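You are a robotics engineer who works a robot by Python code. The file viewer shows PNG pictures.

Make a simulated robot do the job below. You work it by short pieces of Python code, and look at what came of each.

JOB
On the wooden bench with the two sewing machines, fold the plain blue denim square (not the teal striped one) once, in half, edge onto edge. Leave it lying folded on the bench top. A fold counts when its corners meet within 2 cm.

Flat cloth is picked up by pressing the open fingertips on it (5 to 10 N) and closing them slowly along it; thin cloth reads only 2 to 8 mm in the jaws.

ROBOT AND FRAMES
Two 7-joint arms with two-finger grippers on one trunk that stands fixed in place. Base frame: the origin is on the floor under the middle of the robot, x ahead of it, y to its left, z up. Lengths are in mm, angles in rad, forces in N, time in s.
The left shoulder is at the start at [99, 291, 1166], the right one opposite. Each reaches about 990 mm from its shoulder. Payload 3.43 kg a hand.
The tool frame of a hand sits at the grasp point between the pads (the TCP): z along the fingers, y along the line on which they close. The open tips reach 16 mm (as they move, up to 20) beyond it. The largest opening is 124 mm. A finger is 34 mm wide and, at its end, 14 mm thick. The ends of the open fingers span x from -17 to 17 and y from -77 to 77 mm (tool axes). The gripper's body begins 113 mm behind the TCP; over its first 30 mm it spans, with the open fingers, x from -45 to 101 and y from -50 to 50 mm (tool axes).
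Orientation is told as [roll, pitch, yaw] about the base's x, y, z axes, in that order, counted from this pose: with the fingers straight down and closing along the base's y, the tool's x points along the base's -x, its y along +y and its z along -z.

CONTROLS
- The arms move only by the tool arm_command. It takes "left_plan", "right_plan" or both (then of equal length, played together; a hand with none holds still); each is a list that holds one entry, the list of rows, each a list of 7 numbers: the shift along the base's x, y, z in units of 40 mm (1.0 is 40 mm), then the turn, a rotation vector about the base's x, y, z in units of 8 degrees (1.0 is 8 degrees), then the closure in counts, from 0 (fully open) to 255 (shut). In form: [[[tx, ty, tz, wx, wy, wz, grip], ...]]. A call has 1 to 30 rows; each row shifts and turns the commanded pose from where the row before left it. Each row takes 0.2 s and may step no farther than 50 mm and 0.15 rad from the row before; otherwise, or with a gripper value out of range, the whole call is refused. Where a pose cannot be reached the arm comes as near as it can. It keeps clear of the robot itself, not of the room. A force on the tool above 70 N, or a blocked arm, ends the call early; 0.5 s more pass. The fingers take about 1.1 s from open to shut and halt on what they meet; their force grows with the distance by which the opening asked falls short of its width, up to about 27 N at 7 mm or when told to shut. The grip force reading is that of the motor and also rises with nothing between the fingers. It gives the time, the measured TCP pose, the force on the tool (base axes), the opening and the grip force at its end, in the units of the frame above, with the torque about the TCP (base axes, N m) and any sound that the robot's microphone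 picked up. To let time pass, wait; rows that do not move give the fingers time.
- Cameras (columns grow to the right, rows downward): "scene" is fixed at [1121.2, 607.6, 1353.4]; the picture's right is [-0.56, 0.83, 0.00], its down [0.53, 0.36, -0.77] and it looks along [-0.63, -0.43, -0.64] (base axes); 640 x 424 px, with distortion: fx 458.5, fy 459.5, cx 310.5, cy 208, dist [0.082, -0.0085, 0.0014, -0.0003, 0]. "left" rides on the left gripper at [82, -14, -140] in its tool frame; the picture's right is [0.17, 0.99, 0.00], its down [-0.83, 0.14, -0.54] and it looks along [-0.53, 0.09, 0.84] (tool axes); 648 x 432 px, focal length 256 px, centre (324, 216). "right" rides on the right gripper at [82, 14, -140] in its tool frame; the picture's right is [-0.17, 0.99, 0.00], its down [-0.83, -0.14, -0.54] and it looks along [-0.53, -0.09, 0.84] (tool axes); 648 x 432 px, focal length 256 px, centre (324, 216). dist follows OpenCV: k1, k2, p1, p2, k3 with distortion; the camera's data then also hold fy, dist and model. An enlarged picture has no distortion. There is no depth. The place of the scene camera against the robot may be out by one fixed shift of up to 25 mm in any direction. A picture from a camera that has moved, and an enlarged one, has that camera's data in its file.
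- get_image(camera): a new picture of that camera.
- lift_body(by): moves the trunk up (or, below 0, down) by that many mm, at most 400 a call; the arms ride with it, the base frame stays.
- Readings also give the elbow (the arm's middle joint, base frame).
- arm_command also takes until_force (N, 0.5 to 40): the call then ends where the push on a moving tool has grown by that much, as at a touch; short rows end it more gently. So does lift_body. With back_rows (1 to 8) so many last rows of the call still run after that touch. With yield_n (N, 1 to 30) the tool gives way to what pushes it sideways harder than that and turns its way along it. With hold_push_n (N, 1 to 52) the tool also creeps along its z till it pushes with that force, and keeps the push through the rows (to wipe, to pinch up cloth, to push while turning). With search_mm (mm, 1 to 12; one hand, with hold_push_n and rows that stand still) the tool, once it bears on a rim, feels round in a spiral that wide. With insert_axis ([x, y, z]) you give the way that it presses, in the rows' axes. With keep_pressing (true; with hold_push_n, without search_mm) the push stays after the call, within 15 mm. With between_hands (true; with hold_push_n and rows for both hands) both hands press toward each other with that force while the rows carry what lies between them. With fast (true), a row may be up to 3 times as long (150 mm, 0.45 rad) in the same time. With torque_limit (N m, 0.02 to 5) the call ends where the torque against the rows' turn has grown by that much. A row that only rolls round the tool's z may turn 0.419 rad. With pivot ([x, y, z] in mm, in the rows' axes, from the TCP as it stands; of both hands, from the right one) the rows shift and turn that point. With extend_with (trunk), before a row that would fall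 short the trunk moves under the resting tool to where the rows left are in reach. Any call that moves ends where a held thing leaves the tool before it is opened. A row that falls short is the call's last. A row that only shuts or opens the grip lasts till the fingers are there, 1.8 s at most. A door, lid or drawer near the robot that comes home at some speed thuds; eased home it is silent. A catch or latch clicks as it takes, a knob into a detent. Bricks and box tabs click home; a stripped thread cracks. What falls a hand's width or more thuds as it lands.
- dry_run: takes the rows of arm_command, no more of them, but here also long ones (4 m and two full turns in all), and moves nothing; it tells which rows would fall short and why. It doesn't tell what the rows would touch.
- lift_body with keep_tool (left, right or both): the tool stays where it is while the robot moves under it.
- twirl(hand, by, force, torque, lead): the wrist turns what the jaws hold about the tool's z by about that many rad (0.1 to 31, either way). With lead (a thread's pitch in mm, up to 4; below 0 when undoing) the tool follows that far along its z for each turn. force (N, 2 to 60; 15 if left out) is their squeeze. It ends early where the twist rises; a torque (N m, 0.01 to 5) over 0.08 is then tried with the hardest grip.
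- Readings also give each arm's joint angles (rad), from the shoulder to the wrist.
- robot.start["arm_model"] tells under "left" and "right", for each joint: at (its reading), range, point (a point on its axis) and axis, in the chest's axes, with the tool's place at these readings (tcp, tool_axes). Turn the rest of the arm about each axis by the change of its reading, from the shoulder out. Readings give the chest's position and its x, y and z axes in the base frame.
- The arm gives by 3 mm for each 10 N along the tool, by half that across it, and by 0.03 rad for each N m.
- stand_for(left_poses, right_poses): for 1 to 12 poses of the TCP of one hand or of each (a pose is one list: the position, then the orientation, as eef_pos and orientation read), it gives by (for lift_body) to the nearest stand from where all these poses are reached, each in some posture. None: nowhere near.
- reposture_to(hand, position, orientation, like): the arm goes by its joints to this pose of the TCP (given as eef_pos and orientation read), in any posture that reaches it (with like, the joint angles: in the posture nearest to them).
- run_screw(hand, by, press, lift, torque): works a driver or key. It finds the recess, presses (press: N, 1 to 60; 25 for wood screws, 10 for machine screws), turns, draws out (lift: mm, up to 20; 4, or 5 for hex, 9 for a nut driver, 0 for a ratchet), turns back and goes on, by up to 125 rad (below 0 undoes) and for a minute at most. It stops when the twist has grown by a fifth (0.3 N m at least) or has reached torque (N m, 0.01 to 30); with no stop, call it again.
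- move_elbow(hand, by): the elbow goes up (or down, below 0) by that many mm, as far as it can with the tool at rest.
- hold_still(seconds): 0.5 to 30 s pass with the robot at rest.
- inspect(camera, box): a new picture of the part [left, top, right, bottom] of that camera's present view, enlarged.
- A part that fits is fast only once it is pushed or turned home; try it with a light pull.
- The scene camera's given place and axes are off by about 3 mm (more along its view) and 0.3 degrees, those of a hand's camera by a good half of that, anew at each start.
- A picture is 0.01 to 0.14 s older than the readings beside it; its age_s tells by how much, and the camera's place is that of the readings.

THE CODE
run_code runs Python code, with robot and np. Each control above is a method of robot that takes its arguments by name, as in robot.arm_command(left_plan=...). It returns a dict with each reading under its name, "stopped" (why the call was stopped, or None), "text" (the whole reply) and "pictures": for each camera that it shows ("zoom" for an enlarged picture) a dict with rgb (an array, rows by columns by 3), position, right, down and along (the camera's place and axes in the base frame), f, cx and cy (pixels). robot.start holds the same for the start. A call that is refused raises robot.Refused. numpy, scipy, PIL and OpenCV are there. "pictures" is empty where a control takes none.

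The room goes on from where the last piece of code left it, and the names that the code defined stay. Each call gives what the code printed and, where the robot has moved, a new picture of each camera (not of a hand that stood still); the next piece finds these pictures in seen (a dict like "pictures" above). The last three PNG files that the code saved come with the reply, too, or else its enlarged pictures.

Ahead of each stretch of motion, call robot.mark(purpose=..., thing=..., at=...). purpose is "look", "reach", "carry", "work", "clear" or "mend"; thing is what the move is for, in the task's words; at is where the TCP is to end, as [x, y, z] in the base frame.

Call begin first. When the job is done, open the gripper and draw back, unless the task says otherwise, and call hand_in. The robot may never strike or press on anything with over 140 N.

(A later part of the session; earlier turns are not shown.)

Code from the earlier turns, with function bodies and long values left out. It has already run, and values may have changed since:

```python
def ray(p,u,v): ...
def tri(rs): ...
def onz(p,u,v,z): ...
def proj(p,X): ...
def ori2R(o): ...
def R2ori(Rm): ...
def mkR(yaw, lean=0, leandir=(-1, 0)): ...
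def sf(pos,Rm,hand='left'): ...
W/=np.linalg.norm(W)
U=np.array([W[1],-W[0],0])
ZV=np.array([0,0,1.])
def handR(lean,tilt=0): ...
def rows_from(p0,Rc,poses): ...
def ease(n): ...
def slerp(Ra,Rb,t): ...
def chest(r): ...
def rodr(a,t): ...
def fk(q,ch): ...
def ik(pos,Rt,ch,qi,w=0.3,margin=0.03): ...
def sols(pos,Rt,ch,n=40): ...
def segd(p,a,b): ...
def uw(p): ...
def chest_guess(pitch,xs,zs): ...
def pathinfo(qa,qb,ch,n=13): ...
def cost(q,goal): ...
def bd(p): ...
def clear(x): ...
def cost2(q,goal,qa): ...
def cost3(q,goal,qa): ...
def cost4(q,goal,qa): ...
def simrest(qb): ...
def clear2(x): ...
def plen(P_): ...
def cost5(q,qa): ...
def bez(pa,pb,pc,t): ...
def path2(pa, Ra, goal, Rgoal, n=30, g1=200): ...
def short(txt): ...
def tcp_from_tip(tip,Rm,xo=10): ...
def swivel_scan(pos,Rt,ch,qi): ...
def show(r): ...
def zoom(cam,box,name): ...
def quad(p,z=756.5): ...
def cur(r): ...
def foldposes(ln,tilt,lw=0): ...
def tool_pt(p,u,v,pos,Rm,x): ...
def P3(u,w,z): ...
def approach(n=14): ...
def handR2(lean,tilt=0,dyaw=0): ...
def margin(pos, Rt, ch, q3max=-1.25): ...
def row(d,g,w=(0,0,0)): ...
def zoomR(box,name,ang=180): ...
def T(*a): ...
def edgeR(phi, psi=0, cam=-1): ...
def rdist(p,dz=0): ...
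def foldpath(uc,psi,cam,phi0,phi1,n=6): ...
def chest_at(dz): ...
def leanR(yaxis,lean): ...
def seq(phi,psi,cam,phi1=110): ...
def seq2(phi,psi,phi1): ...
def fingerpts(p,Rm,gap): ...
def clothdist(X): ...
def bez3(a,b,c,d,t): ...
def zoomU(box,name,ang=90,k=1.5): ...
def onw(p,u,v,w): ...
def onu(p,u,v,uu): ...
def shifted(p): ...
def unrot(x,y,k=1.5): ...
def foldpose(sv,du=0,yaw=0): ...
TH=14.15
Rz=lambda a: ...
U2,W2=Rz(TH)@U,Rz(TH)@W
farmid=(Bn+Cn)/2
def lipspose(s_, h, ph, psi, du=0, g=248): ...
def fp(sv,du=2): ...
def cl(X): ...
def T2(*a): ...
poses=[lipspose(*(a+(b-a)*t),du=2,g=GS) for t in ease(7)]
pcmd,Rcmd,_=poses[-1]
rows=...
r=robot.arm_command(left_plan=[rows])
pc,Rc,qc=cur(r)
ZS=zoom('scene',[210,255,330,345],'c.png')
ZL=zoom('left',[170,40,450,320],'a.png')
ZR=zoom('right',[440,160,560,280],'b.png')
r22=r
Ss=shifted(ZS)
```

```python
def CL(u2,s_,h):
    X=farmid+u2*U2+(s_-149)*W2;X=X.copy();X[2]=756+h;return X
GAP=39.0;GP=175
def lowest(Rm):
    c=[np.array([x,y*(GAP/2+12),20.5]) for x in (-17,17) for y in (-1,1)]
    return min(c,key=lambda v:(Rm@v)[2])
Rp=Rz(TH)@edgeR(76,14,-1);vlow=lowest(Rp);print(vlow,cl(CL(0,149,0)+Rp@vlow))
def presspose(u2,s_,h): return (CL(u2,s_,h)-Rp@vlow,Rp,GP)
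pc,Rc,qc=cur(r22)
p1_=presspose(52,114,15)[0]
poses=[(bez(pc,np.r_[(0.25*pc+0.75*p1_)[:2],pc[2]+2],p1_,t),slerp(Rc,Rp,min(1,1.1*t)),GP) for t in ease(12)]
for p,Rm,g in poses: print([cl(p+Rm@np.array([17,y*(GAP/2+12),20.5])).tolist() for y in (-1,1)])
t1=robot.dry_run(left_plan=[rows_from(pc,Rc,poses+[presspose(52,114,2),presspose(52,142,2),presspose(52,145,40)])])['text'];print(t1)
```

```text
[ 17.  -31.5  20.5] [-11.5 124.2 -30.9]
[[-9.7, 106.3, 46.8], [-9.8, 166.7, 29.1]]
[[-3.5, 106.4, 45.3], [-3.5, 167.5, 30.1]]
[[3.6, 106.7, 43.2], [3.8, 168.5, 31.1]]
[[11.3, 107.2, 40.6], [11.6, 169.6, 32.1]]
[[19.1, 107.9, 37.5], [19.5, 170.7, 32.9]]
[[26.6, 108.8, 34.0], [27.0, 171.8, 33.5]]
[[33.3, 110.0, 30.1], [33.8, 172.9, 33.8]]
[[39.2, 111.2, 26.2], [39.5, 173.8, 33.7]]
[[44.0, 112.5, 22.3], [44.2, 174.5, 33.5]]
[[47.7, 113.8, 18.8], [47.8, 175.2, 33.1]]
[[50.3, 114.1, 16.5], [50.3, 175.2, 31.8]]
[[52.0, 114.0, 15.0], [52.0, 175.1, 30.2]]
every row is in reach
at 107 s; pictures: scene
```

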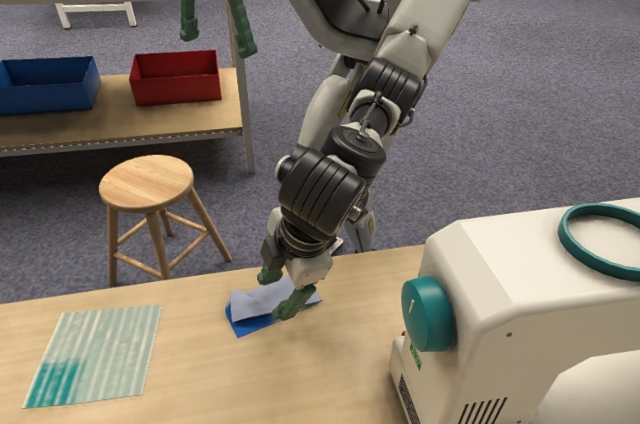

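```python
p1_=presspose(48,113,15)[0]
poses=[(bez(pc,np.r_[(0.25*pc+0.75*p1_)[:2],pc[2]+2],p1_,t),slerp(Rc,Rp,min(1,1.1*t)),GP) for t in ease(12)]
robot.mark(purpose='reach',thing='loose corner of the folded denim square',at=presspose(48,113,3)[0].round(1).tolist())
r=robot.arm_command(left_plan=[rows_from(pc,Rc,poses)]);show(r);pc,Rc,qc=cur(r);print('tip',cl(pc+Rc@vlow))
ZS=zoom('scene',[205,255,325,345],'c.png');ZL=zoom('left',[170,40,450,320],'a.png')
```

```text
stopped None t 109.8
  left_eef_pos [817.9, 288.8, 802.3]
  left_orientation [0.249, -0.236, -0.582]
  left_ft_force [0.2, 0.1, -0.3]
  left_torque [0.0, -0.02, 0.01]
  left_finger_gap 39.0
  left_grip_force 0.0
  left_joint angles [1.419, 0.033, -0.087, 1.157, -0.143, -1.639, -0.361]
  left_elbow [402.4, 298.8, 925.2]
  trunk travel left (down, up) [-319.0, 271.0]
  chest position [80.8, 0.4, 1178.9]
tip [ 47.  112.8  15.5]
at 110 s; pictures: scene, left, c.png, a.png
```

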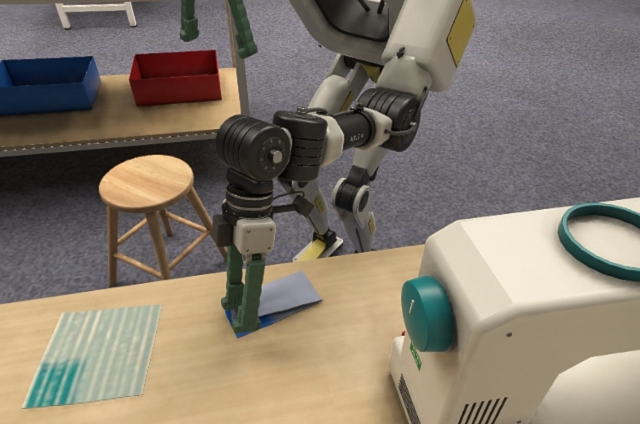

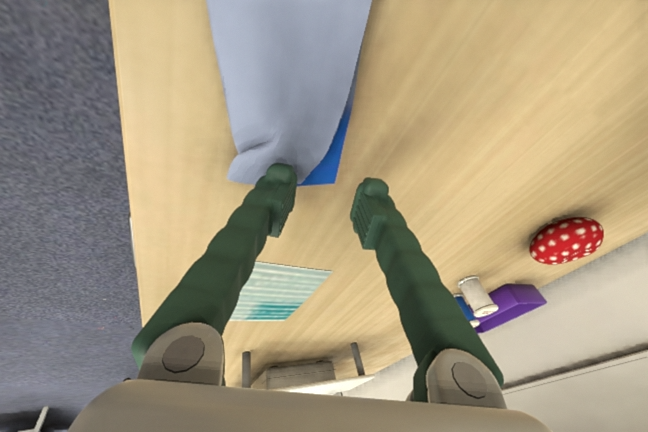

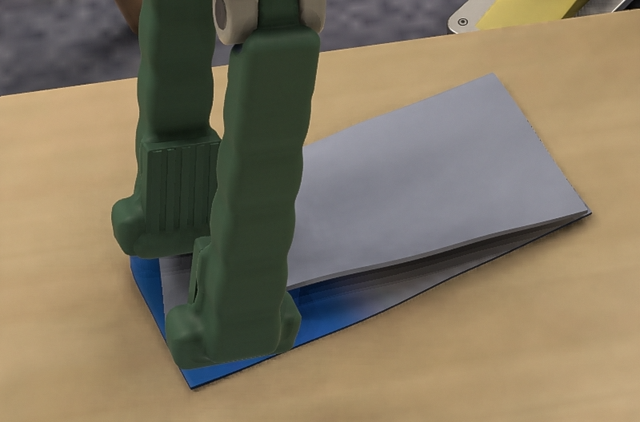

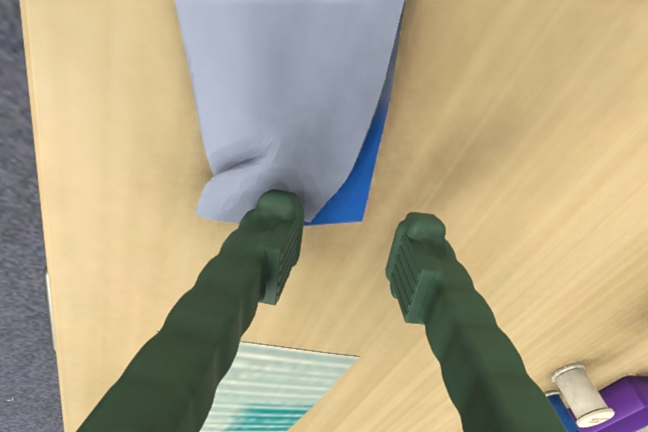

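```python
robot.mark(purpose='work',thing='loose corner of the folded denim square (stroke it onto the lower corner)',at=presspose(48,138,3)[0].round(1).tolist())
rows=[row(-2.5*ZV+1.2*W2,GP)]*3+[row(-0.7*ZV+0.2*W2,GP)]*16
r=robot.arm_command(left_plan=[rows],until_force=2.0);show(r);pc,Rc,qc=cur(r);print('tip',cl(pc+Rc@vlow))
ZS=zoom('scene',[205,255,325,345],'c.png');ZL=zoom('left',[200,70,400,230],'a.png')
```

```text
stopped stopped in row 15 (left hand): the force on the tool changed by as much as was asked; the commanded pose now lies on the row's line, as far along as the tool got t 113.4
  left_eef_pos [820.7, 293.3, 790.3]
  left_orientation [0.249, -0.239, -0.583]
  left_ft_force [0.1, 0.1, -0.4]
  left_torque [0.02, 0.01, 0.01]
  left_finger_gap 39.0
  left_grip_force 0.1
  left_joint angles [1.415, 0.04, -0.084, 1.124, -0.145, -1.602, -0.365]
  left_elbow [398.8, 302.8, 925.8]
  trunk travel left (down, up) [-319.0, 271.0]
  chest position [80.5, 0.4, 1179.0]
tip [ 47.2 118.1   3.4]
at 113 s; pictures: scene, left, c.png, a.png
```

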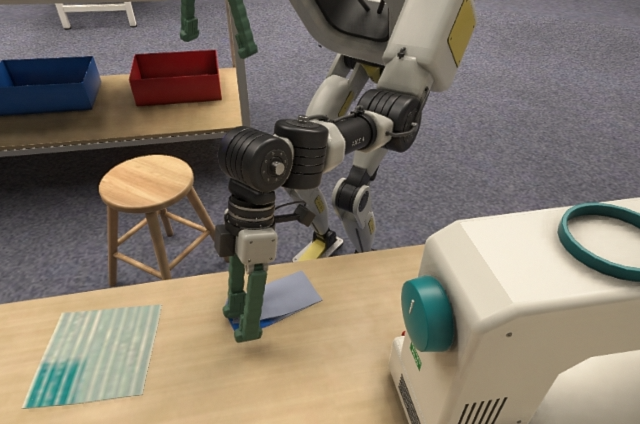

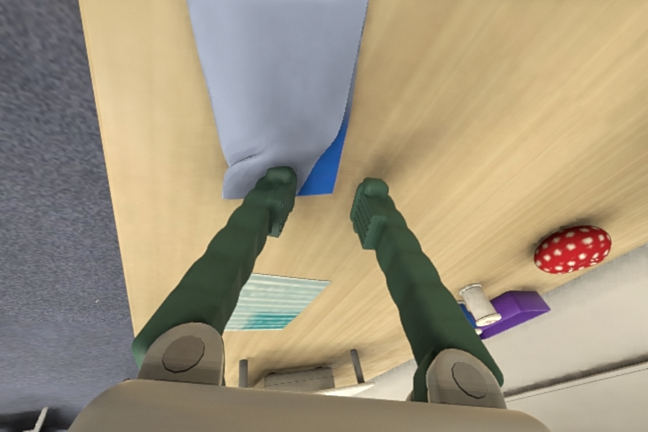

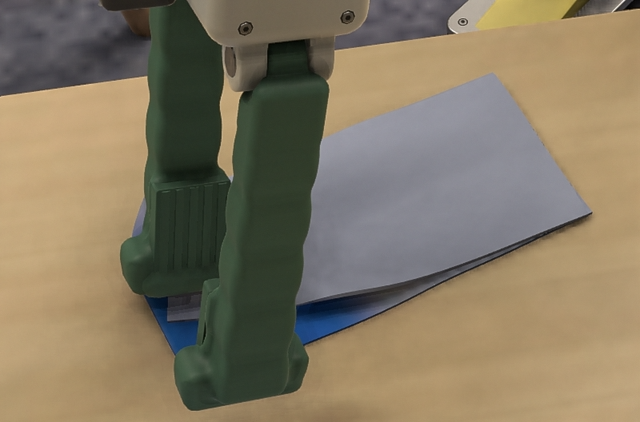

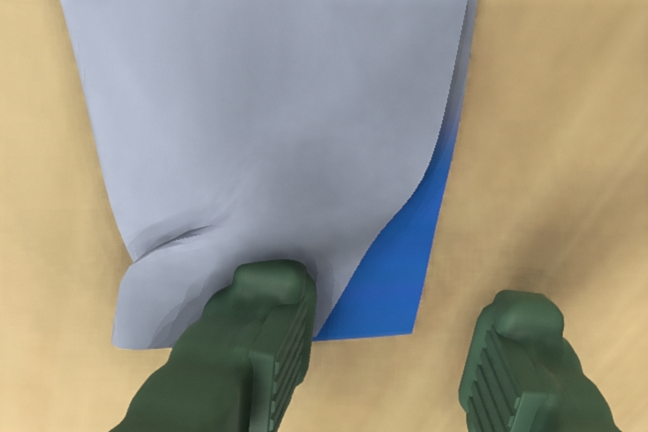

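```python
rows=[row(-0.9*ZV+0.5*W2,GP)]+[row(2.25*W2,GP)]*6
r=robot.arm_command(left_plan=[rows],until_force=12.0);show(r);pc,Rc,qc=cur(r);print('tip',cl(pc+Rc@vlow))
ZS=zoom('scene',[205,255,325,345],'c.png');ZL=zoom('left',[180,70,380,230],'a.png')
```

```text
stopped None t 115.1
  left_eef_pos [828.5, 304.6, 789.4]
  left_orientation [0.248, -0.237, -0.583]
  left_ft_force [0.0, -1.2, 2.1]
  left_torque [-0.05, 0.03, 0.03]
  left_finger_gap 39.0
  left_grip_force 0.0
  left_joint angles [1.436, 0.049, -0.068, 1.084, -0.152, -1.581, -0.379]
  left_elbow [403.2, 307.4, 934.1]
  trunk travel left (down, up) [-319.0, 271.0]
  chest position [80.4, 0.4, 1179.0]
tip [ 48.3 131.7   2.6]
at 115 s; pictures: scene, left, c.png, a.png
```

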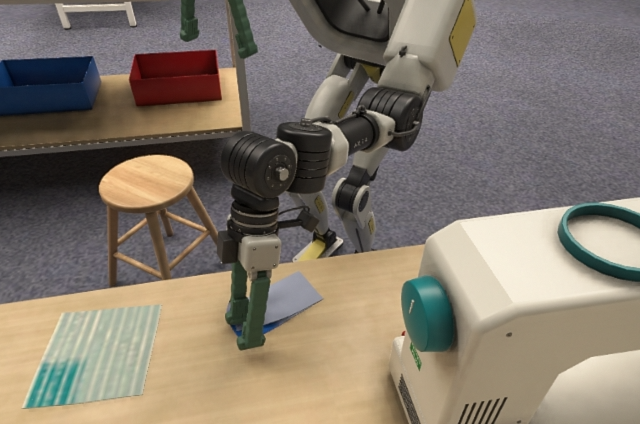

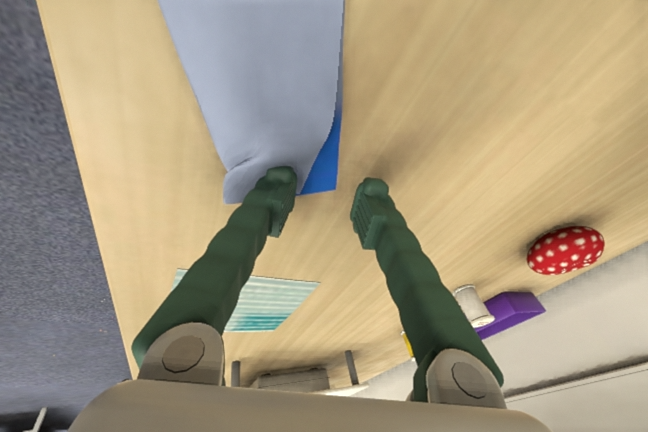

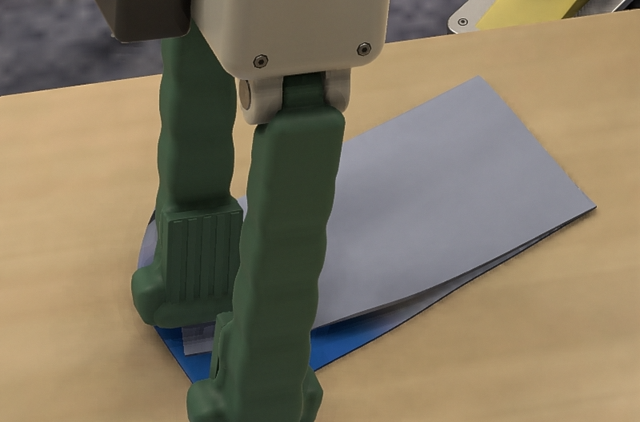

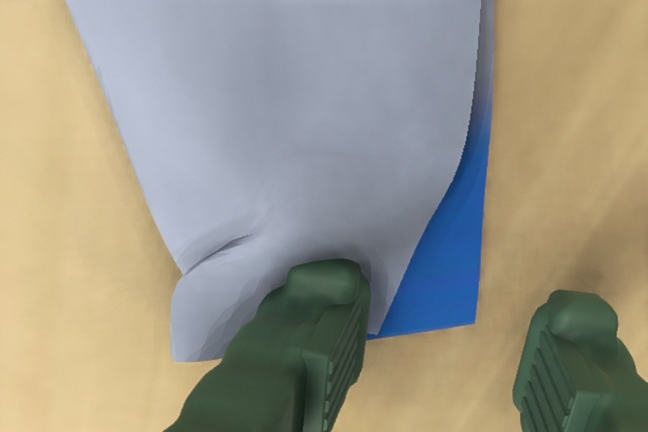

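```python
r24=r;pc,Rc,qc=cur(r24);lp=seen['left']
def cam_at(pos,ori):
    Rm=ori2R(ori);Rr=Rm@Rc.T
    q={k:lp[k] for k in ('f','cx','cy')};q['position']=np.array(pos)+Rr@(np.array(lp['position'])-pc)
    for k in ('right','down','along'): q[k]=Rr@np.array(lp[k])
    return q
c23=cam_at([817.9,288.8,802.3],[0.249,-0.236,-0.582])
Sold=shifted(robot.inspect(camera='scene',box=[210,255,330,345])['pictures']['zoom'])
print('fold end',T2((c23,228,178),(Sold,135,168)),'notch',T2((c23,238,154),(Sold,205,178)),"D'",T2((c23,300,184),(Sold,141,312)),'C',T2((c23,334,183),(Sold,168,388)))
print('valley end',T2((c23,272,143),(Sold,262,205)))
Ss=shifted(ZS)
print('now: B',cl(onz(Ss,596,208,757)),'apex A',cl(onz(Ss,480,76,759)),"D'",T2((ZL,376,334),(Ss,185,354)),'C',cl(onz(ZL,474,324,757)))
ZR=zoom('right',[440,165,560,285],'b.png');ZL1=zoom('left',[210,130,350,220],'a.png');ZS1=zoom('scene',[215,285,275,345],'c.png')
```

```text
fold end ([57.4, 77.0, 16.3], [0.4, 0.4]) notch ([38.1, 86.5, 13.7], [2.4, 2.4]) D' ([72.6, 127.0, 5.5], [0.9, 0.9]) C ([74.0, 155.8, 2.4], [0.4, 0.4])
valley end ([26.4, 107.5, 16.8], [3.7, 3.7])
now: B [-75.2 146.4   1. ] apex A [-64.   75.3   3. ] D' ([72.2, 144.1, 4.7], [0.1, 0.1]) C [ 72.3 172.9   1. ]
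at 115 s; pictures: b.png, a.png, c.png
```

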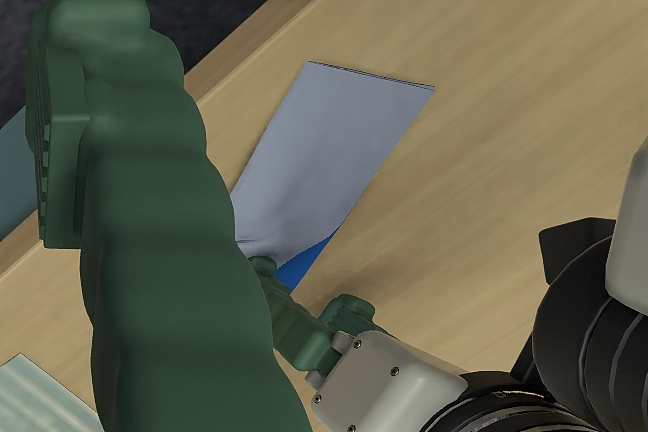

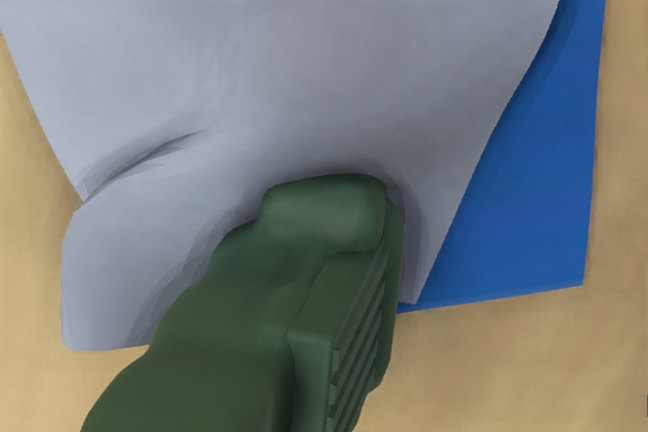

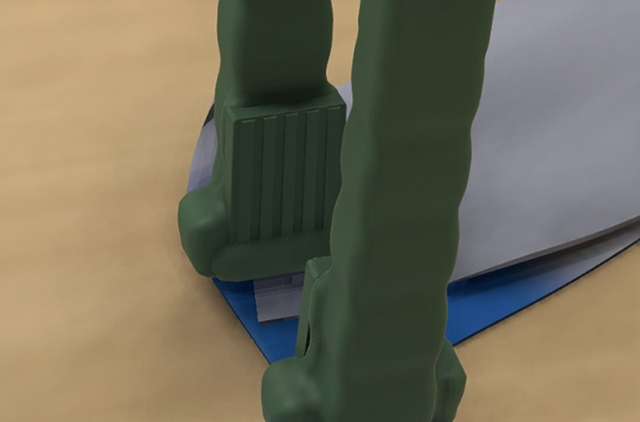

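```python
GQ=245;Rq=Rz(TH)@edgeR(88,9,-1)
vfront=np.array([17,14.5,18.5]);print(cl(CL(0,149,0)+Rq@vfront),cl(CL(0,149,0)+Rq@(vfront*[1,-1,1])),cl(CL(0,149,0)+Rq@(vfront*[-1,1,1])))
def pushpose(u2,s_,h): return (CL(u2,s_,h)-Rq@vfront,Rq,GQ)
pe=pushpose(43,80,9)[0]
c1=pc+ZV*42-W2*4;c2=pe+ZV*48-W2*8
ts=ease(16)
poses=[(bez3(pc,c1,c2,pe,t),slerp(Rc,Rq,min(1,1.3*t)),round(GP+(GQ-GP)*np.clip((t-0.06)*2.2,0,1))) for t in ts]
for p,Rm,g in poses:
    gp=124-0.486*g;print(g,[cl(p+Rm@np.array([17,y*(gp/2+12),19.5])).tolist() for y in (-1,1)])
t1=robot.dry_run(left_plan=[rows_from(pc,Rc,poses+[pushpose(43,82,7),pushpose(53,115,8),pushpose(53,115,40)])])['text'];print(t1)
```

```text
[-13.9 164.2 -20.4] [-13.9 135.2 -21.4] [ 19.7 164.  -15.1]
175 [[47.9, 130.4, 8.2], [48.0, 191.7, 22.6]]
178 [[47.7, 128.9, 13.8], [47.9, 188.9, 27.2]]
187 [[47.5, 127.1, 20.1], [47.7, 183.0, 31.7]]
196 [[47.2, 123.3, 26.3], [47.3, 175.1, 36.2]]
207 [[46.8, 117.9, 32.0], [46.9, 164.6, 40.0]]
218 [[46.3, 110.7, 36.6], [46.5, 152.3, 42.9]]
230 [[45.8, 102.4, 39.8], [45.9, 138.3, 44.5]]
243 [[45.3, 93.7, 41.4], [45.3, 123.5, 44.6]]
245 [[44.7, 82.6, 40.8], [44.8, 111.5, 43.3]]
245 [[44.2, 72.2, 38.5], [44.3, 101.0, 40.4]]
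245 [[43.8, 63.4, 34.8], [43.8, 92.3, 36.1]]
245 [[43.5, 57.0, 29.7], [43.5, 86.0, 30.7]]
245 [[43.3, 53.1, 23.8], [43.3, 82.0, 24.8]]
245 [[43.2, 51.1, 17.8], [43.2, 80.0, 18.8]]
245 [[43.2, 50.6, 12.0], [43.2, 79.5, 13.0]]
245 [[43.2, 51.1, 7.0], [43.2, 80.0, 8.0]]
every row is in reach
at 115 s; pictures: scene
```

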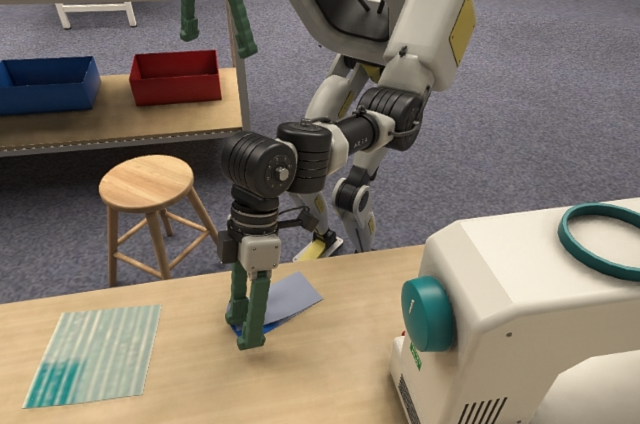

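```python
robot.mark(purpose='mend',thing='raised end of the crease in the denim square',at=pe.round(1).tolist())
r=robot.arm_command(left_plan=[rows_from(pc,Rc,poses)]);show(r);pc,Rc,qc=cur(r);print('front',cl(pc+Rc@vfront))
ZS=zoom('scene',[205,255,325,345],'c.png');ZL=zoom('left',[240,70,480,250],'a.png')
```

```text
stopped None t 118.7
  left_eef_pos [778.9, 226.3, 783.7]
  left_orientation [0.041, -0.157, -0.533]
  left_ft_force [0.2, -0.1, 1.1]
  left_torque [0.02, -0.02, -0.01]
  left_finger_gap 6.0
  left_grip_force 0.1
  left_joint angles [1.419, -0.082, 0.01, 1.124, -0.127, -1.78, -0.36]
  left_elbow [397.9, 261.1, 925.9]
  trunk travel left (down, up) [-319.0, 271.0]
  chest position [80.7, 0.5, 1178.9]
front [42.1 79.4  7.4]
at 119 s; pictures: scene, left, c.png, a.png
```

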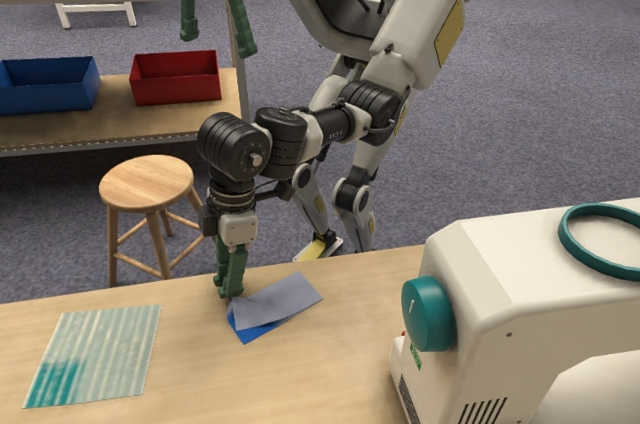

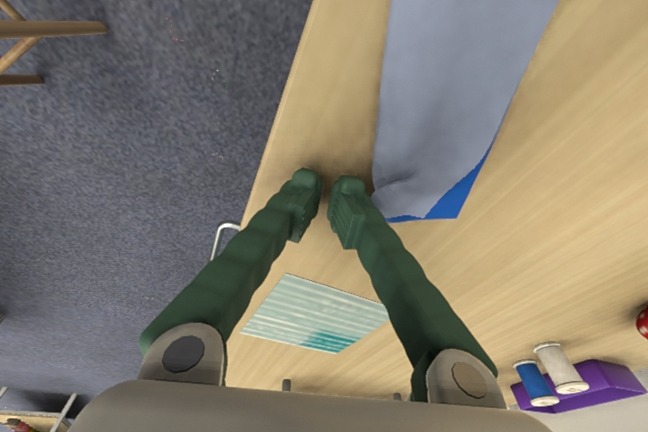

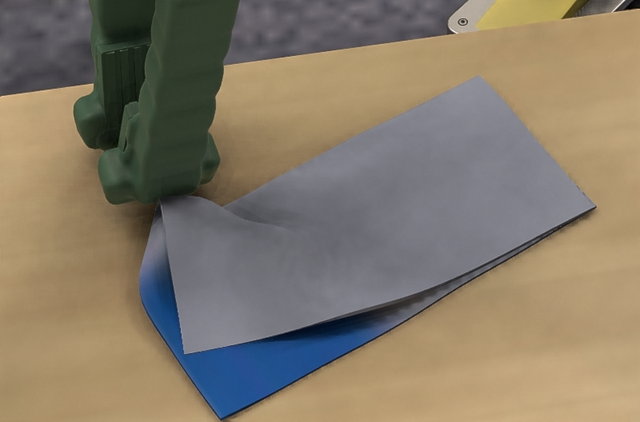

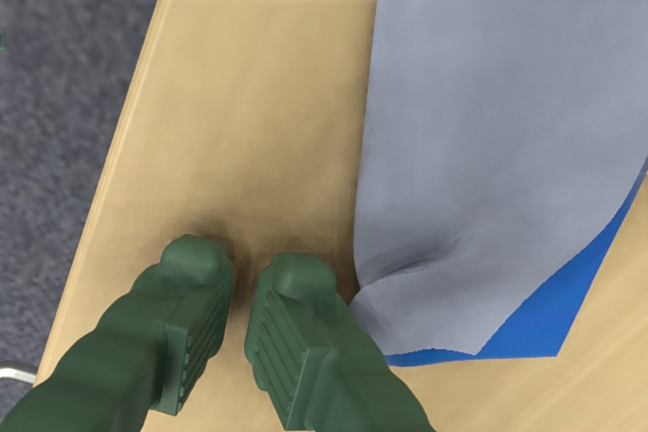

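```python
r25=r
rows=[row(d*(W2+0.3*U2),GQ) for d in (2.5,4,4.5,4.5,4.5,3.5,2.5)]
r=robot.arm_command(left_plan=[rows],until_force=6.0);show(r);pc,Rc,qc=cur(r);print('front',cl(pc+Rc@vfront))
ZS=zoom('scene',[205,260,325,350],'c.png');ZL=zoom('left',[240,70,480,250],'a.png')
```

```text
stopped None t 120.5
  left_eef_pos [799.5, 247.2, 784.6]
  left_orientation [0.041, -0.157, -0.533]
  left_ft_force [0.2, 0.0, 0.4]
  left_torque [0.02, 0.0, 0.0]
  left_finger_gap 6.0
  left_grip_force 0.1
  left_joint angles [1.482, -0.056, 0.035, 1.007, -0.134, -1.726, -0.384]
  left_elbow [414.4, 271.0, 947.6]
  trunk travel left (down, up) [-319.0, 271.0]
  chest position [80.7, 0.5, 1179.0]
front [ 49.5 107.8   8.3]
at 121 s; pictures: scene, left, c.png, a.png
```

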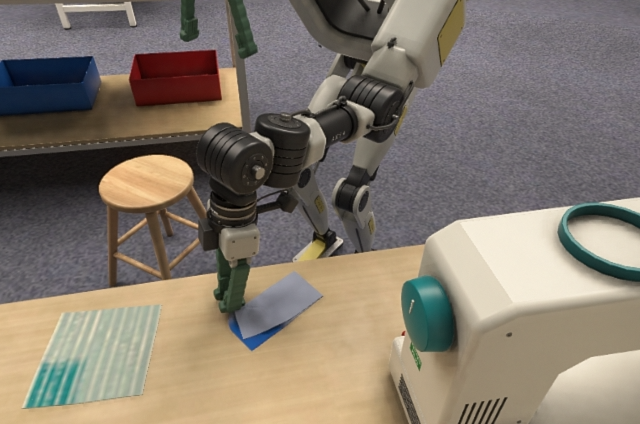

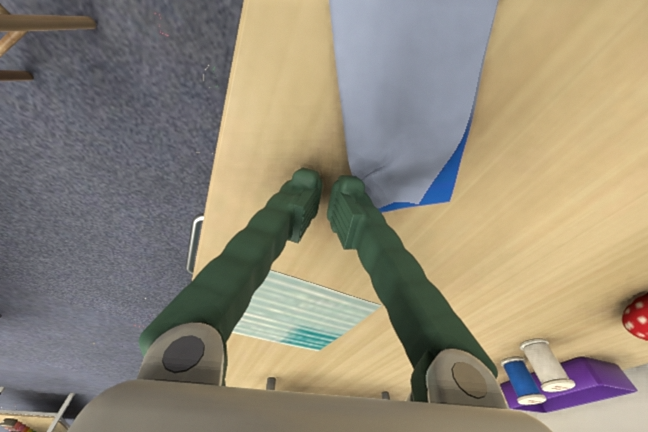

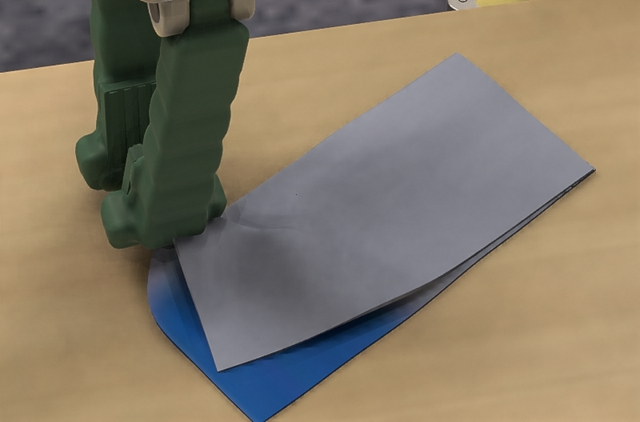

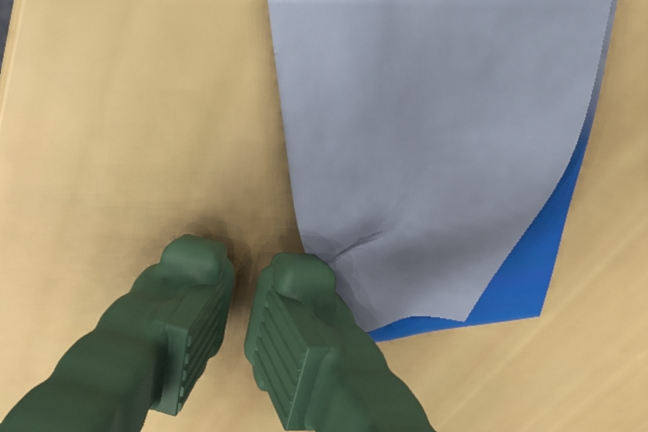

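```python
r26=r
ZS=zoom('scene',[210,265,330,355],'c.png');Ss=shifted(ZS);ZL1=zoom('left',[340,130,490,230],'a.png');ZS1=zoom('scene',[220,300,285,352],'b.png')
lp=seen['left']
for nm,X in (('B',(597,171)),):
    pass
print(ZS['rgb'].shape)
print('C',cl(onz(ZL,541,316,757)),"D'",[cl(onz(ZL,466,321,z)).tolist() for z in (759,762)])
```

```text
(422, 640, 3)
C [ 64.7 191.    1. ] D' [[68.7, 167.0, 3.0], [66.5, 165.1, 6.0]]
at 121 s; pictures: c.png, a.png, b.png
```

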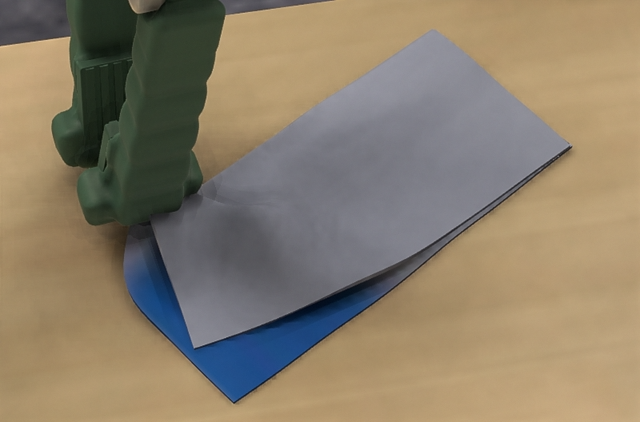

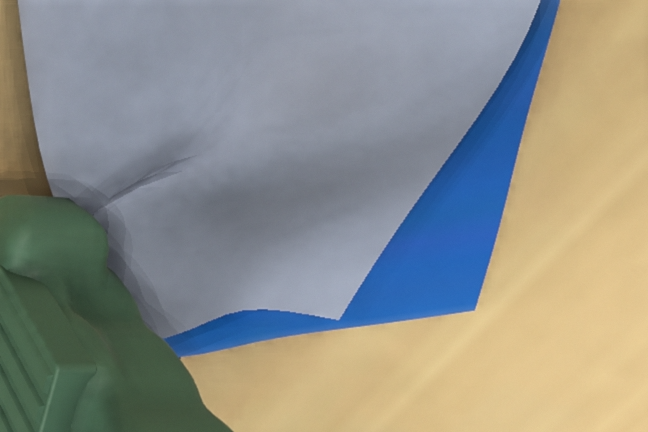

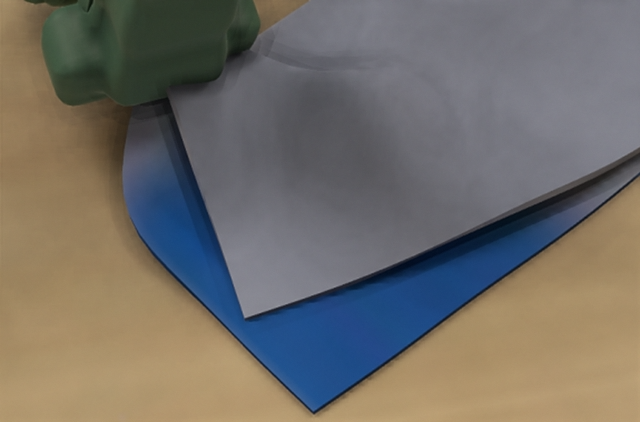

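```python
import os
print(os.cpu_count())
pc,Rc,qc=cur(r26);S1=shifted(ZS1)
for v in [(11,15,18.5),(-11,15,18.5),(17,15,13),(-17,15,13)]:
    X=pc+Rc@np.array(v);print(v,cl(X),proj(S1,X),proj(ZL1,X))
print("D'",T2((ZL1,340,320),(S1,245,318)),'C',T2((ZL1,476,310),(S1,314,412)))
print('B',cl(onz(Ss,571,148,757)),'apex A',cl(onz(Ss,435,30,759)))
for q in [(168,95),(190,150),(222,240)]: print(q,[cl(onz(S1,*q,z)).tolist() for z in (762,767,772,777)])
for q in [(168,336),(205,322),(260,309)]: print('L',q,[cl(onz(ZL1,*q,z)).tolist() for z in (762,767,772,777)])
ZR=zoom('right',[450,170,550,270],'b.png')
```

```text
2
(11, 15, 18.5) [ 55.4 108.2   9.2] [207.72  60.11] [ 31.92 235.07]
(-11, 15, 18.5) [ 77.2 107.9  12.7] [96.79 88.06] [  3.72 353.52]
(17, 15, 13) [ 48.6 108.   13.7] [238.69  32.49] [ 43.35 214.97]
(-17, 15, 13) [ 82.2 107.7  19. ] [66.53 75.47] [ -1.71 401.47]
D' ([67.5, 164.6, 6.2], [0.7, 0.7]) C ([62.7, 187.6, 5.0], [0.7, 0.7])
B [-77.3 140.9   1. ] apex A [-56.7  72.2   3. ]
(168, 95) [[64.5, 110.3, 6.0], [65.3, 114.1, 11.0], [66.0, 118.0, 16.0], [66.8, 121.9, 21.0]]
(190, 150) [[64.9, 124.3, 6.0], [65.6, 128.1, 11.0], [66.4, 131.8, 16.0], [67.1, 135.6, 21.0]]
(222, 240) [[66.1, 146.1, 6.0], [66.9, 149.7, 11.0], [67.6, 153.3, 16.0], [68.4, 156.9, 21.0]]
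L (168, 336) [[74.7, 136.8, 6.0], [70.8, 134.7, 11.0], [66.8, 132.6, 16.0], [62.9, 130.4, 21.0]]
L (205, 322) [[70.7, 142.1, 6.0], [66.9, 139.8, 11.0], [63.2, 137.5, 16.0], [59.4, 135.2, 21.0]]
L (260, 309) [[66.6, 150.5, 6.0], [63.0, 147.9, 11.0], [59.3, 145.3, 16.0], [55.7, 142.7, 21.0]]
at 121 s; pictures: b.png
```

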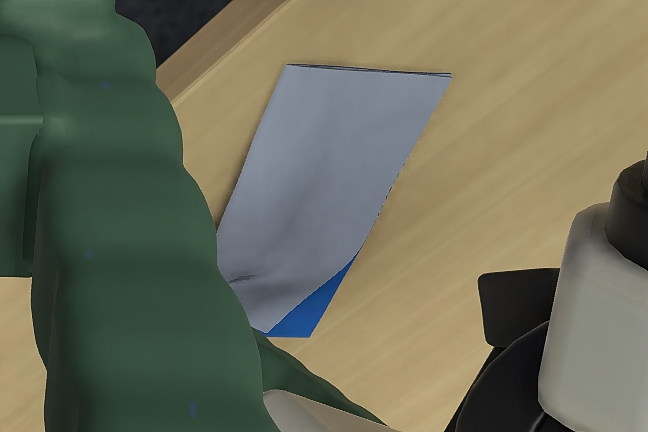

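```python
Bw,Cw=CL(-77.3,140.9,1),CL(64,190,1)
U3=(Cw-Bw)/np.linalg.norm(Cw-Bw);W3=np.cross(ZV,U3);fm3=(Bw+Cw)/2
def C3(u,s_,h):
    X=fm3+u*U3+(s_-150)*W3;X[2]=756+h;return X
def c3(X): return np.array([(X-fm3)@U3,(X-fm3)@W3+150,X[2]-756]).round(1)
print('TH3',np.degrees(np.arctan2(U3@W,U3@U)),"D'",c3(CL(67.5,164.6,5)),'apexA',c3(CL(-56.7,72.2,3)))
def spreadpose(pin,tip,h,psi=35):
    a,b=C3(*pin,h),C3(*tip,h);d=(b-a)/np.linalg.norm(b-a);gap=np.linalg.norm(b-a)-25
    Rm=Rz(np.degrees(np.arctan2(-d@U,d@W)))@edgeR(90,psi,-1)
    off=Rm@np.array([14,0,22.]);off[2]=(Rm@np.array([17,0,20.5]))[2]
    return ((a+b)/2-off,Rm,round((124-gap)/0.486)),d
(ph,Rh_,gh),dvec=spreadpose((27,83),(50,117),16);print(uw(ph),gh,uw(dvec))
c1=pc+ZV*30-W2*22;c2=ph+ZV*35-U*6
poses=[(bez3(pc,c1,c2,ph,t),slerp(Rc,Rh_,np.clip((t-0.08)*1.25,0,1)),round(GQ+(gh-GQ)*np.clip((t-0.3)*4,0,1))) for t in ease(14)]
for p,Rm,g in poses:
    gp=124-0.486*g;print(g,[c3(p+Rm@np.array([x,y*(gp/2+12),19.5])).tolist() for y in (-1,1) for x in (15,-15)])
pp=spreadpose((27,83),(50,117),1)[0]
t1=robot.dry_run(left_plan=[rows_from(pc,Rc,poses+[pp,(pp[0]+dvec*12,pp[1],180),(pp[0]+dvec*12+ZV*50,pp[1],180)])])['text'];print(t1)
```

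```text
TH3 33.31170620146376 D' [ 69.8 124.9   5. ] apexA [-77.9  78.3   3. ]
[375.45 766.73 798.54] 222 [0.01 1.   0.  ]
245 [[25.6, 46.9, 10.1], [53.5, 36.9, 14.8], [35.2, 74.2, 11.3], [63.1, 64.1, 16.0]]
245 [[24.7, 45.4, 14.7], [52.5, 35.2, 19.6], [34.4, 72.6, 15.8], [62.2, 62.4, 20.7]]
245 [[24.0, 45.1, 19.5], [51.4, 34.4, 25.6], [34.3, 72.1, 20.4], [61.7, 61.4, 26.5]]
245 [[23.5, 46.7, 24.6], [50.4, 35.5, 31.9], [34.4, 73.4, 25.3], [61.3, 62.3, 32.6]]
243 [[22.9, 49.9, 29.4], [49.1, 38.3, 38.0], [34.9, 77.3, 29.9], [61.1, 65.6, 38.5]]
235 [[21.9, 53.8, 33.3], [47.4, 41.6, 43.4], [36.3, 84.3, 33.7], [61.8, 72.2, 43.7]]
227 [[21.1, 59.0, 36.1], [45.7, 46.3, 47.6], [38.2, 92.5, 36.3], [62.8, 79.9, 47.8]]
222 [[20.8, 65.2, 37.3], [44.6, 52.2, 50.2], [40.1, 100.4, 37.3], [63.8, 87.4, 50.3]]
222 [[21.4, 72.1, 36.7], [44.2, 58.8, 51.0], [41.7, 106.7, 36.7], [64.4, 93.4, 51.0]]
222 [[22.3, 77.7, 34.5], [44.1, 64.1, 50.0], [43.4, 111.7, 34.4], [65.2, 98.2, 50.0]]
222 [[23.3, 81.6, 30.9], [44.1, 67.9, 47.6], [45.3, 115.1, 30.9], [66.2, 101.4, 47.5]]
222 [[24.2, 83.8, 26.6], [44.5, 70.0, 43.8], [46.6, 117.0, 26.6], [67.0, 103.3, 43.8]]
222 [[24.8, 84.7, 22.1], [45.2, 70.9, 39.3], [47.3, 117.9, 22.1], [67.6, 104.2, 39.3]]
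222 [[25.4, 84.7, 18.0], [45.8, 70.9, 35.2], [47.9, 117.9, 18.0], [68.2, 104.1, 35.2]]
every row is in reach
at 121 s; pictures: scene
```

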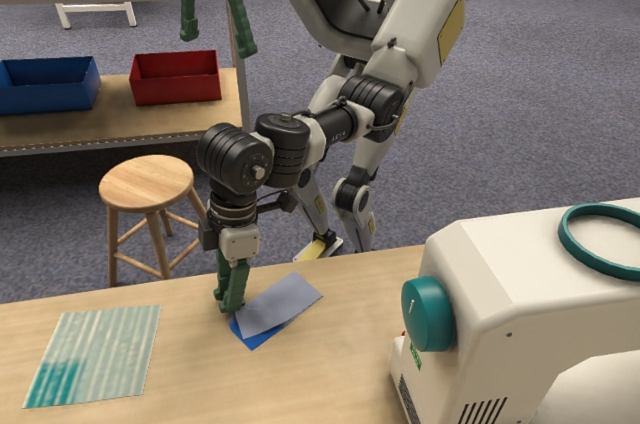

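```python
robot.mark(purpose='mend',thing='loose corner of the folded denim square (pin the crease, pull the corner)',at=pp[0].round(1).tolist())
r=robot.arm_command(left_plan=[rows_from(pc,Rc,poses)]);show(r);pc,Rc,qc=cur(r)
def tips(r):
    p,Rm,_=cur(r);gp=r['left_finger_gap'];return [c3(p+Rm@np.array([14,y*(gp/2+12.5),22])).tolist() for y in (-1,1)]
print(tips(r))
ZS=zoom('scene',[210,265,330,355],'c.png');ZL=zoom('left',[200,90,440,270],'a.png');ZR=zoom('right',[450,170,550,270],'b.png')
```

```text
stopped None t 123.8
  left_eef_pos [802.7, 288.5, 798.6]
  left_orientation [0.001, -0.609, -0.782]
  left_ft_force [-0.9, 0.8, 0.3]
  left_torque [0.0, 0.01, -0.02]
  left_finger_gap 16.1
  left_grip_force 0.1
  left_joint angles [1.424, -0.199, 0.693, 1.246, -0.365, -1.655, -0.895]
  left_elbow [394.7, 232.5, 929.1]
  trunk travel left (down, up) [-319.0, 271.0]
  chest position [80.7, 0.5, 1179.0]
[[27.0, 81.5, 16.5], [50.0, 115.6, 16.6]]
at 124 s; pictures: scene, left, c.png, a.png, b.png
```

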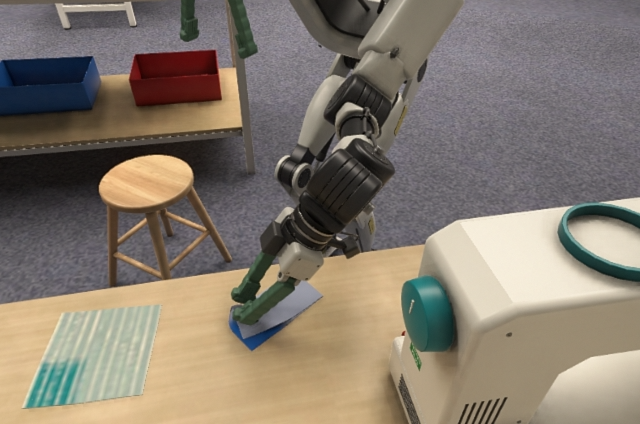

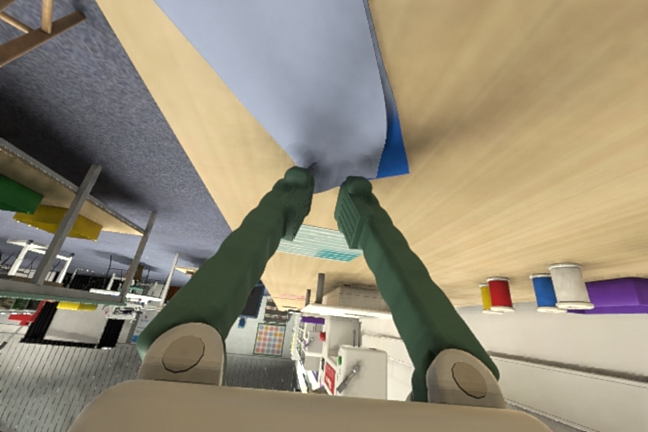

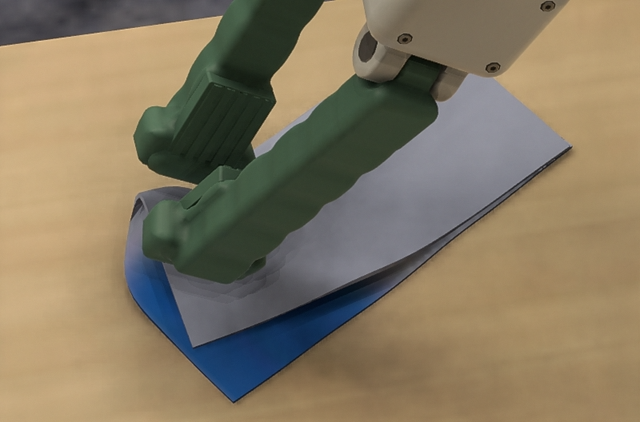

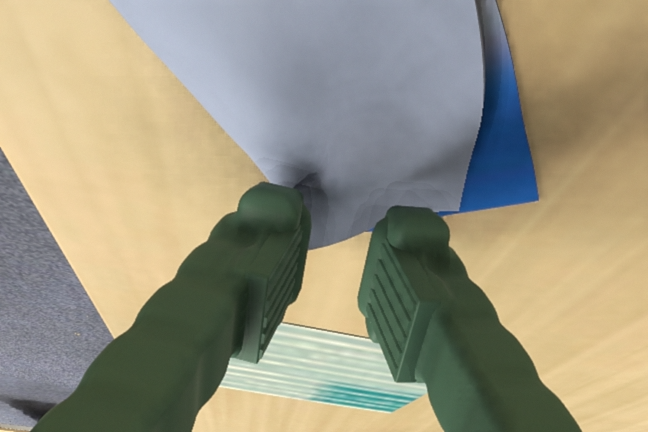

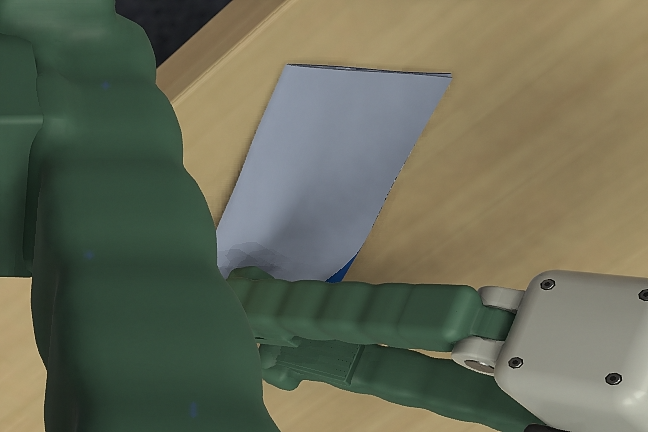

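```python
r27=r
print('fold line',[c3(onz(ZL,*q,760)).tolist() for q in [(112,3),(170,70),(230,138),(266,180)]])
print('top edge',[c3(onz(ZL,*q,761)).tolist() for q in [(484,90),(476,140),(466,180),(459,210)]])
print('low edge',[c3(onz(ZL,*q,757)).tolist() for q in [(515,75),(528,140),(538,200)]])
for t_ in tips(r27): print(proj(ZL,C3(t_[0],t_[1],4)))
```

```text
fold line [[-30.1, 73.7, 4.0], [-9.5, 72.6, 4.0], [17.7, 71.4, 4.0], [39.0, 70.2, 4.0]]
top edge [[22.1, 141.9, 5.0], [39.6, 135.6, 5.0], [56.5, 128.4, 5.0], [71.8, 122.1, 5.0]]
low edge [[24.0, 148.8, 1.0], [49.1, 147.3, 1.0], [79.5, 145.0, 1.0]]
[277.35 150.08]
[416.97 172.77]
at 124 s; pictures: none, as the robot has not moved
```

```python
(p8,R8,g8),dvec=spreadpose((30,79),(54,118),8);print(g8)
poses=[(ph+(p8-ph)*t,slerp(Rh_,R8,t),g8) for t in (0.3,0.65,1)]+[(p8-ZV*0.7*k,R8,g8) for k in range(1,14)]
r=robot.arm_command(left_plan=[rows_from(ph,Rh_,poses)],until_force=2.5);show(r);print(tips(r))
ZS=zoom('scene',[210,265,330,355],'c.png');ZL=zoom('left',[200,90,440,270],'a.png')
```

```text
212
stopped stopped in row 16 (left hand): the force on the tool changed by as much as was asked; the commanded pose now lies on the row's line, as far along as the tool got t 127.5
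  left_eef_pos [805.7, 285.4, 784.6]
  left_orientation [0.001, -0.609, -0.74]
  left_ft_force [-0.3, 0.0, -0.2]
  left_torque [-0.03, 0.0, -0.01]
  left_finger_gap 21.0
  left_grip_force 0.1
  left_joint angles [1.396, -0.192, 0.661, 1.232, -0.346, -1.599, -0.864]
  left_elbow [388.1, 238.5, 916.8]
  trunk travel left (down, up) [-319.0, 271.0]
  chest position [80.5, 0.4, 1179.0]
[[30.0, 76.5, 2.5], [54.1, 115.7, 2.6]]
at 127 s; pictures: scene, left, c.png, a.png
```

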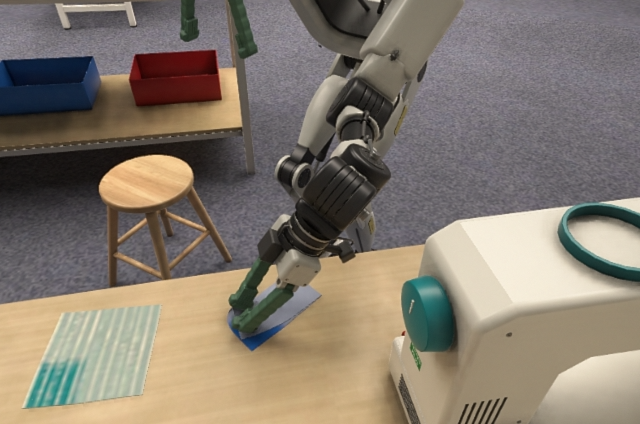

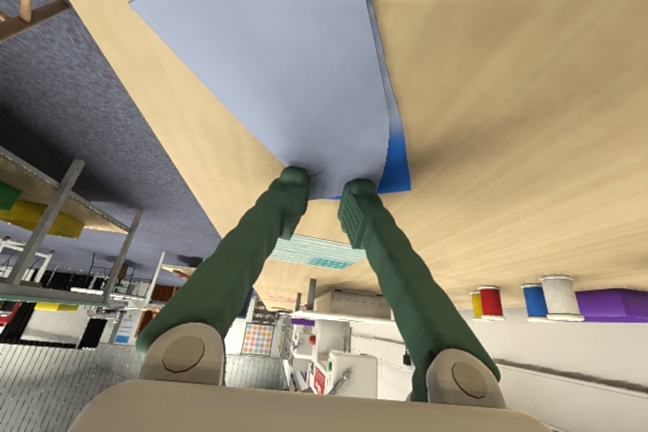

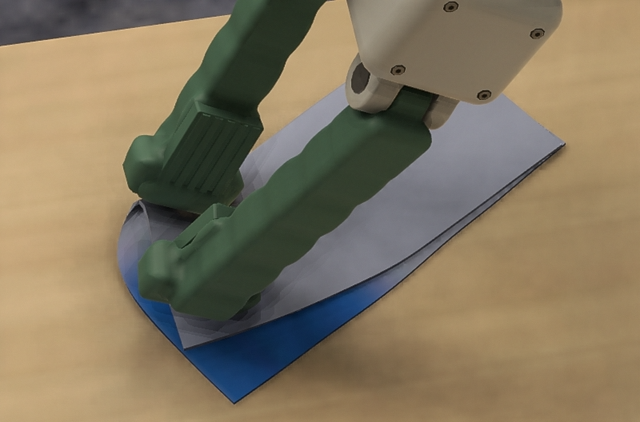

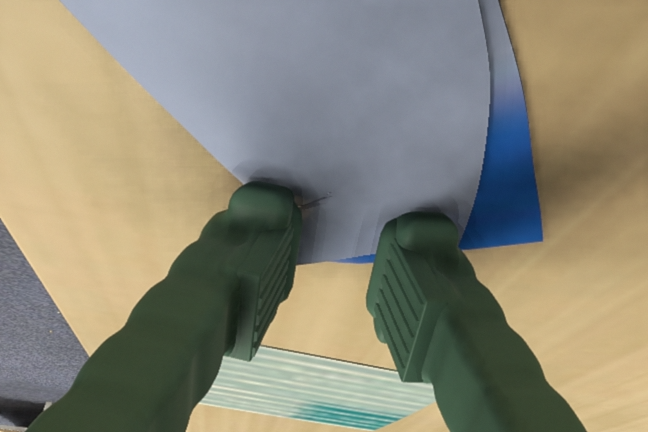

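```python
r28=r
robot.mark(purpose='work',thing='loose corner of the folded denim square (pull it onto the lower corner)',at=(cur(r)[0]+dvec*10).round(1).tolist())
rows=[row(-1.0*ZV,g8),row(-0.9*ZV,g8)]+[row(1.7*dvec+0.08*ZV,g8-7*(k+1)) for k in range(6)]
r=robot.arm_command(left_plan=[rows],until_force=15.0);show(r);print(tips(r))
ZS=zoom('scene',[210,265,330,355],'c.png');ZL=zoom('left',[200,90,440,270],'a.png')
```

```text
stopped None t 129.4
  left_eef_pos [811.5, 293.3, 785.1]
  left_orientation [-0.001, -0.611, -0.74]
  left_ft_force [-0.8, -0.9, 4.2]
  left_torque [0.06, -0.08, -0.02]
  left_finger_gap 41.1
  left_grip_force 0.0
  left_joint angles [1.414, -0.173, 0.67, 1.196, -0.346, -1.587, -0.871]
  left_elbow [389.4, 242.7, 922.4]
  trunk travel left (down, up) [-319.0, 271.0]
  chest position [80.0, 0.2, 1179.0]
[[28.9, 76.8, 3.1], [63.6, 133.0, 3.0]]
at 129 s; pictures: scene, left, c.png, a.png
```

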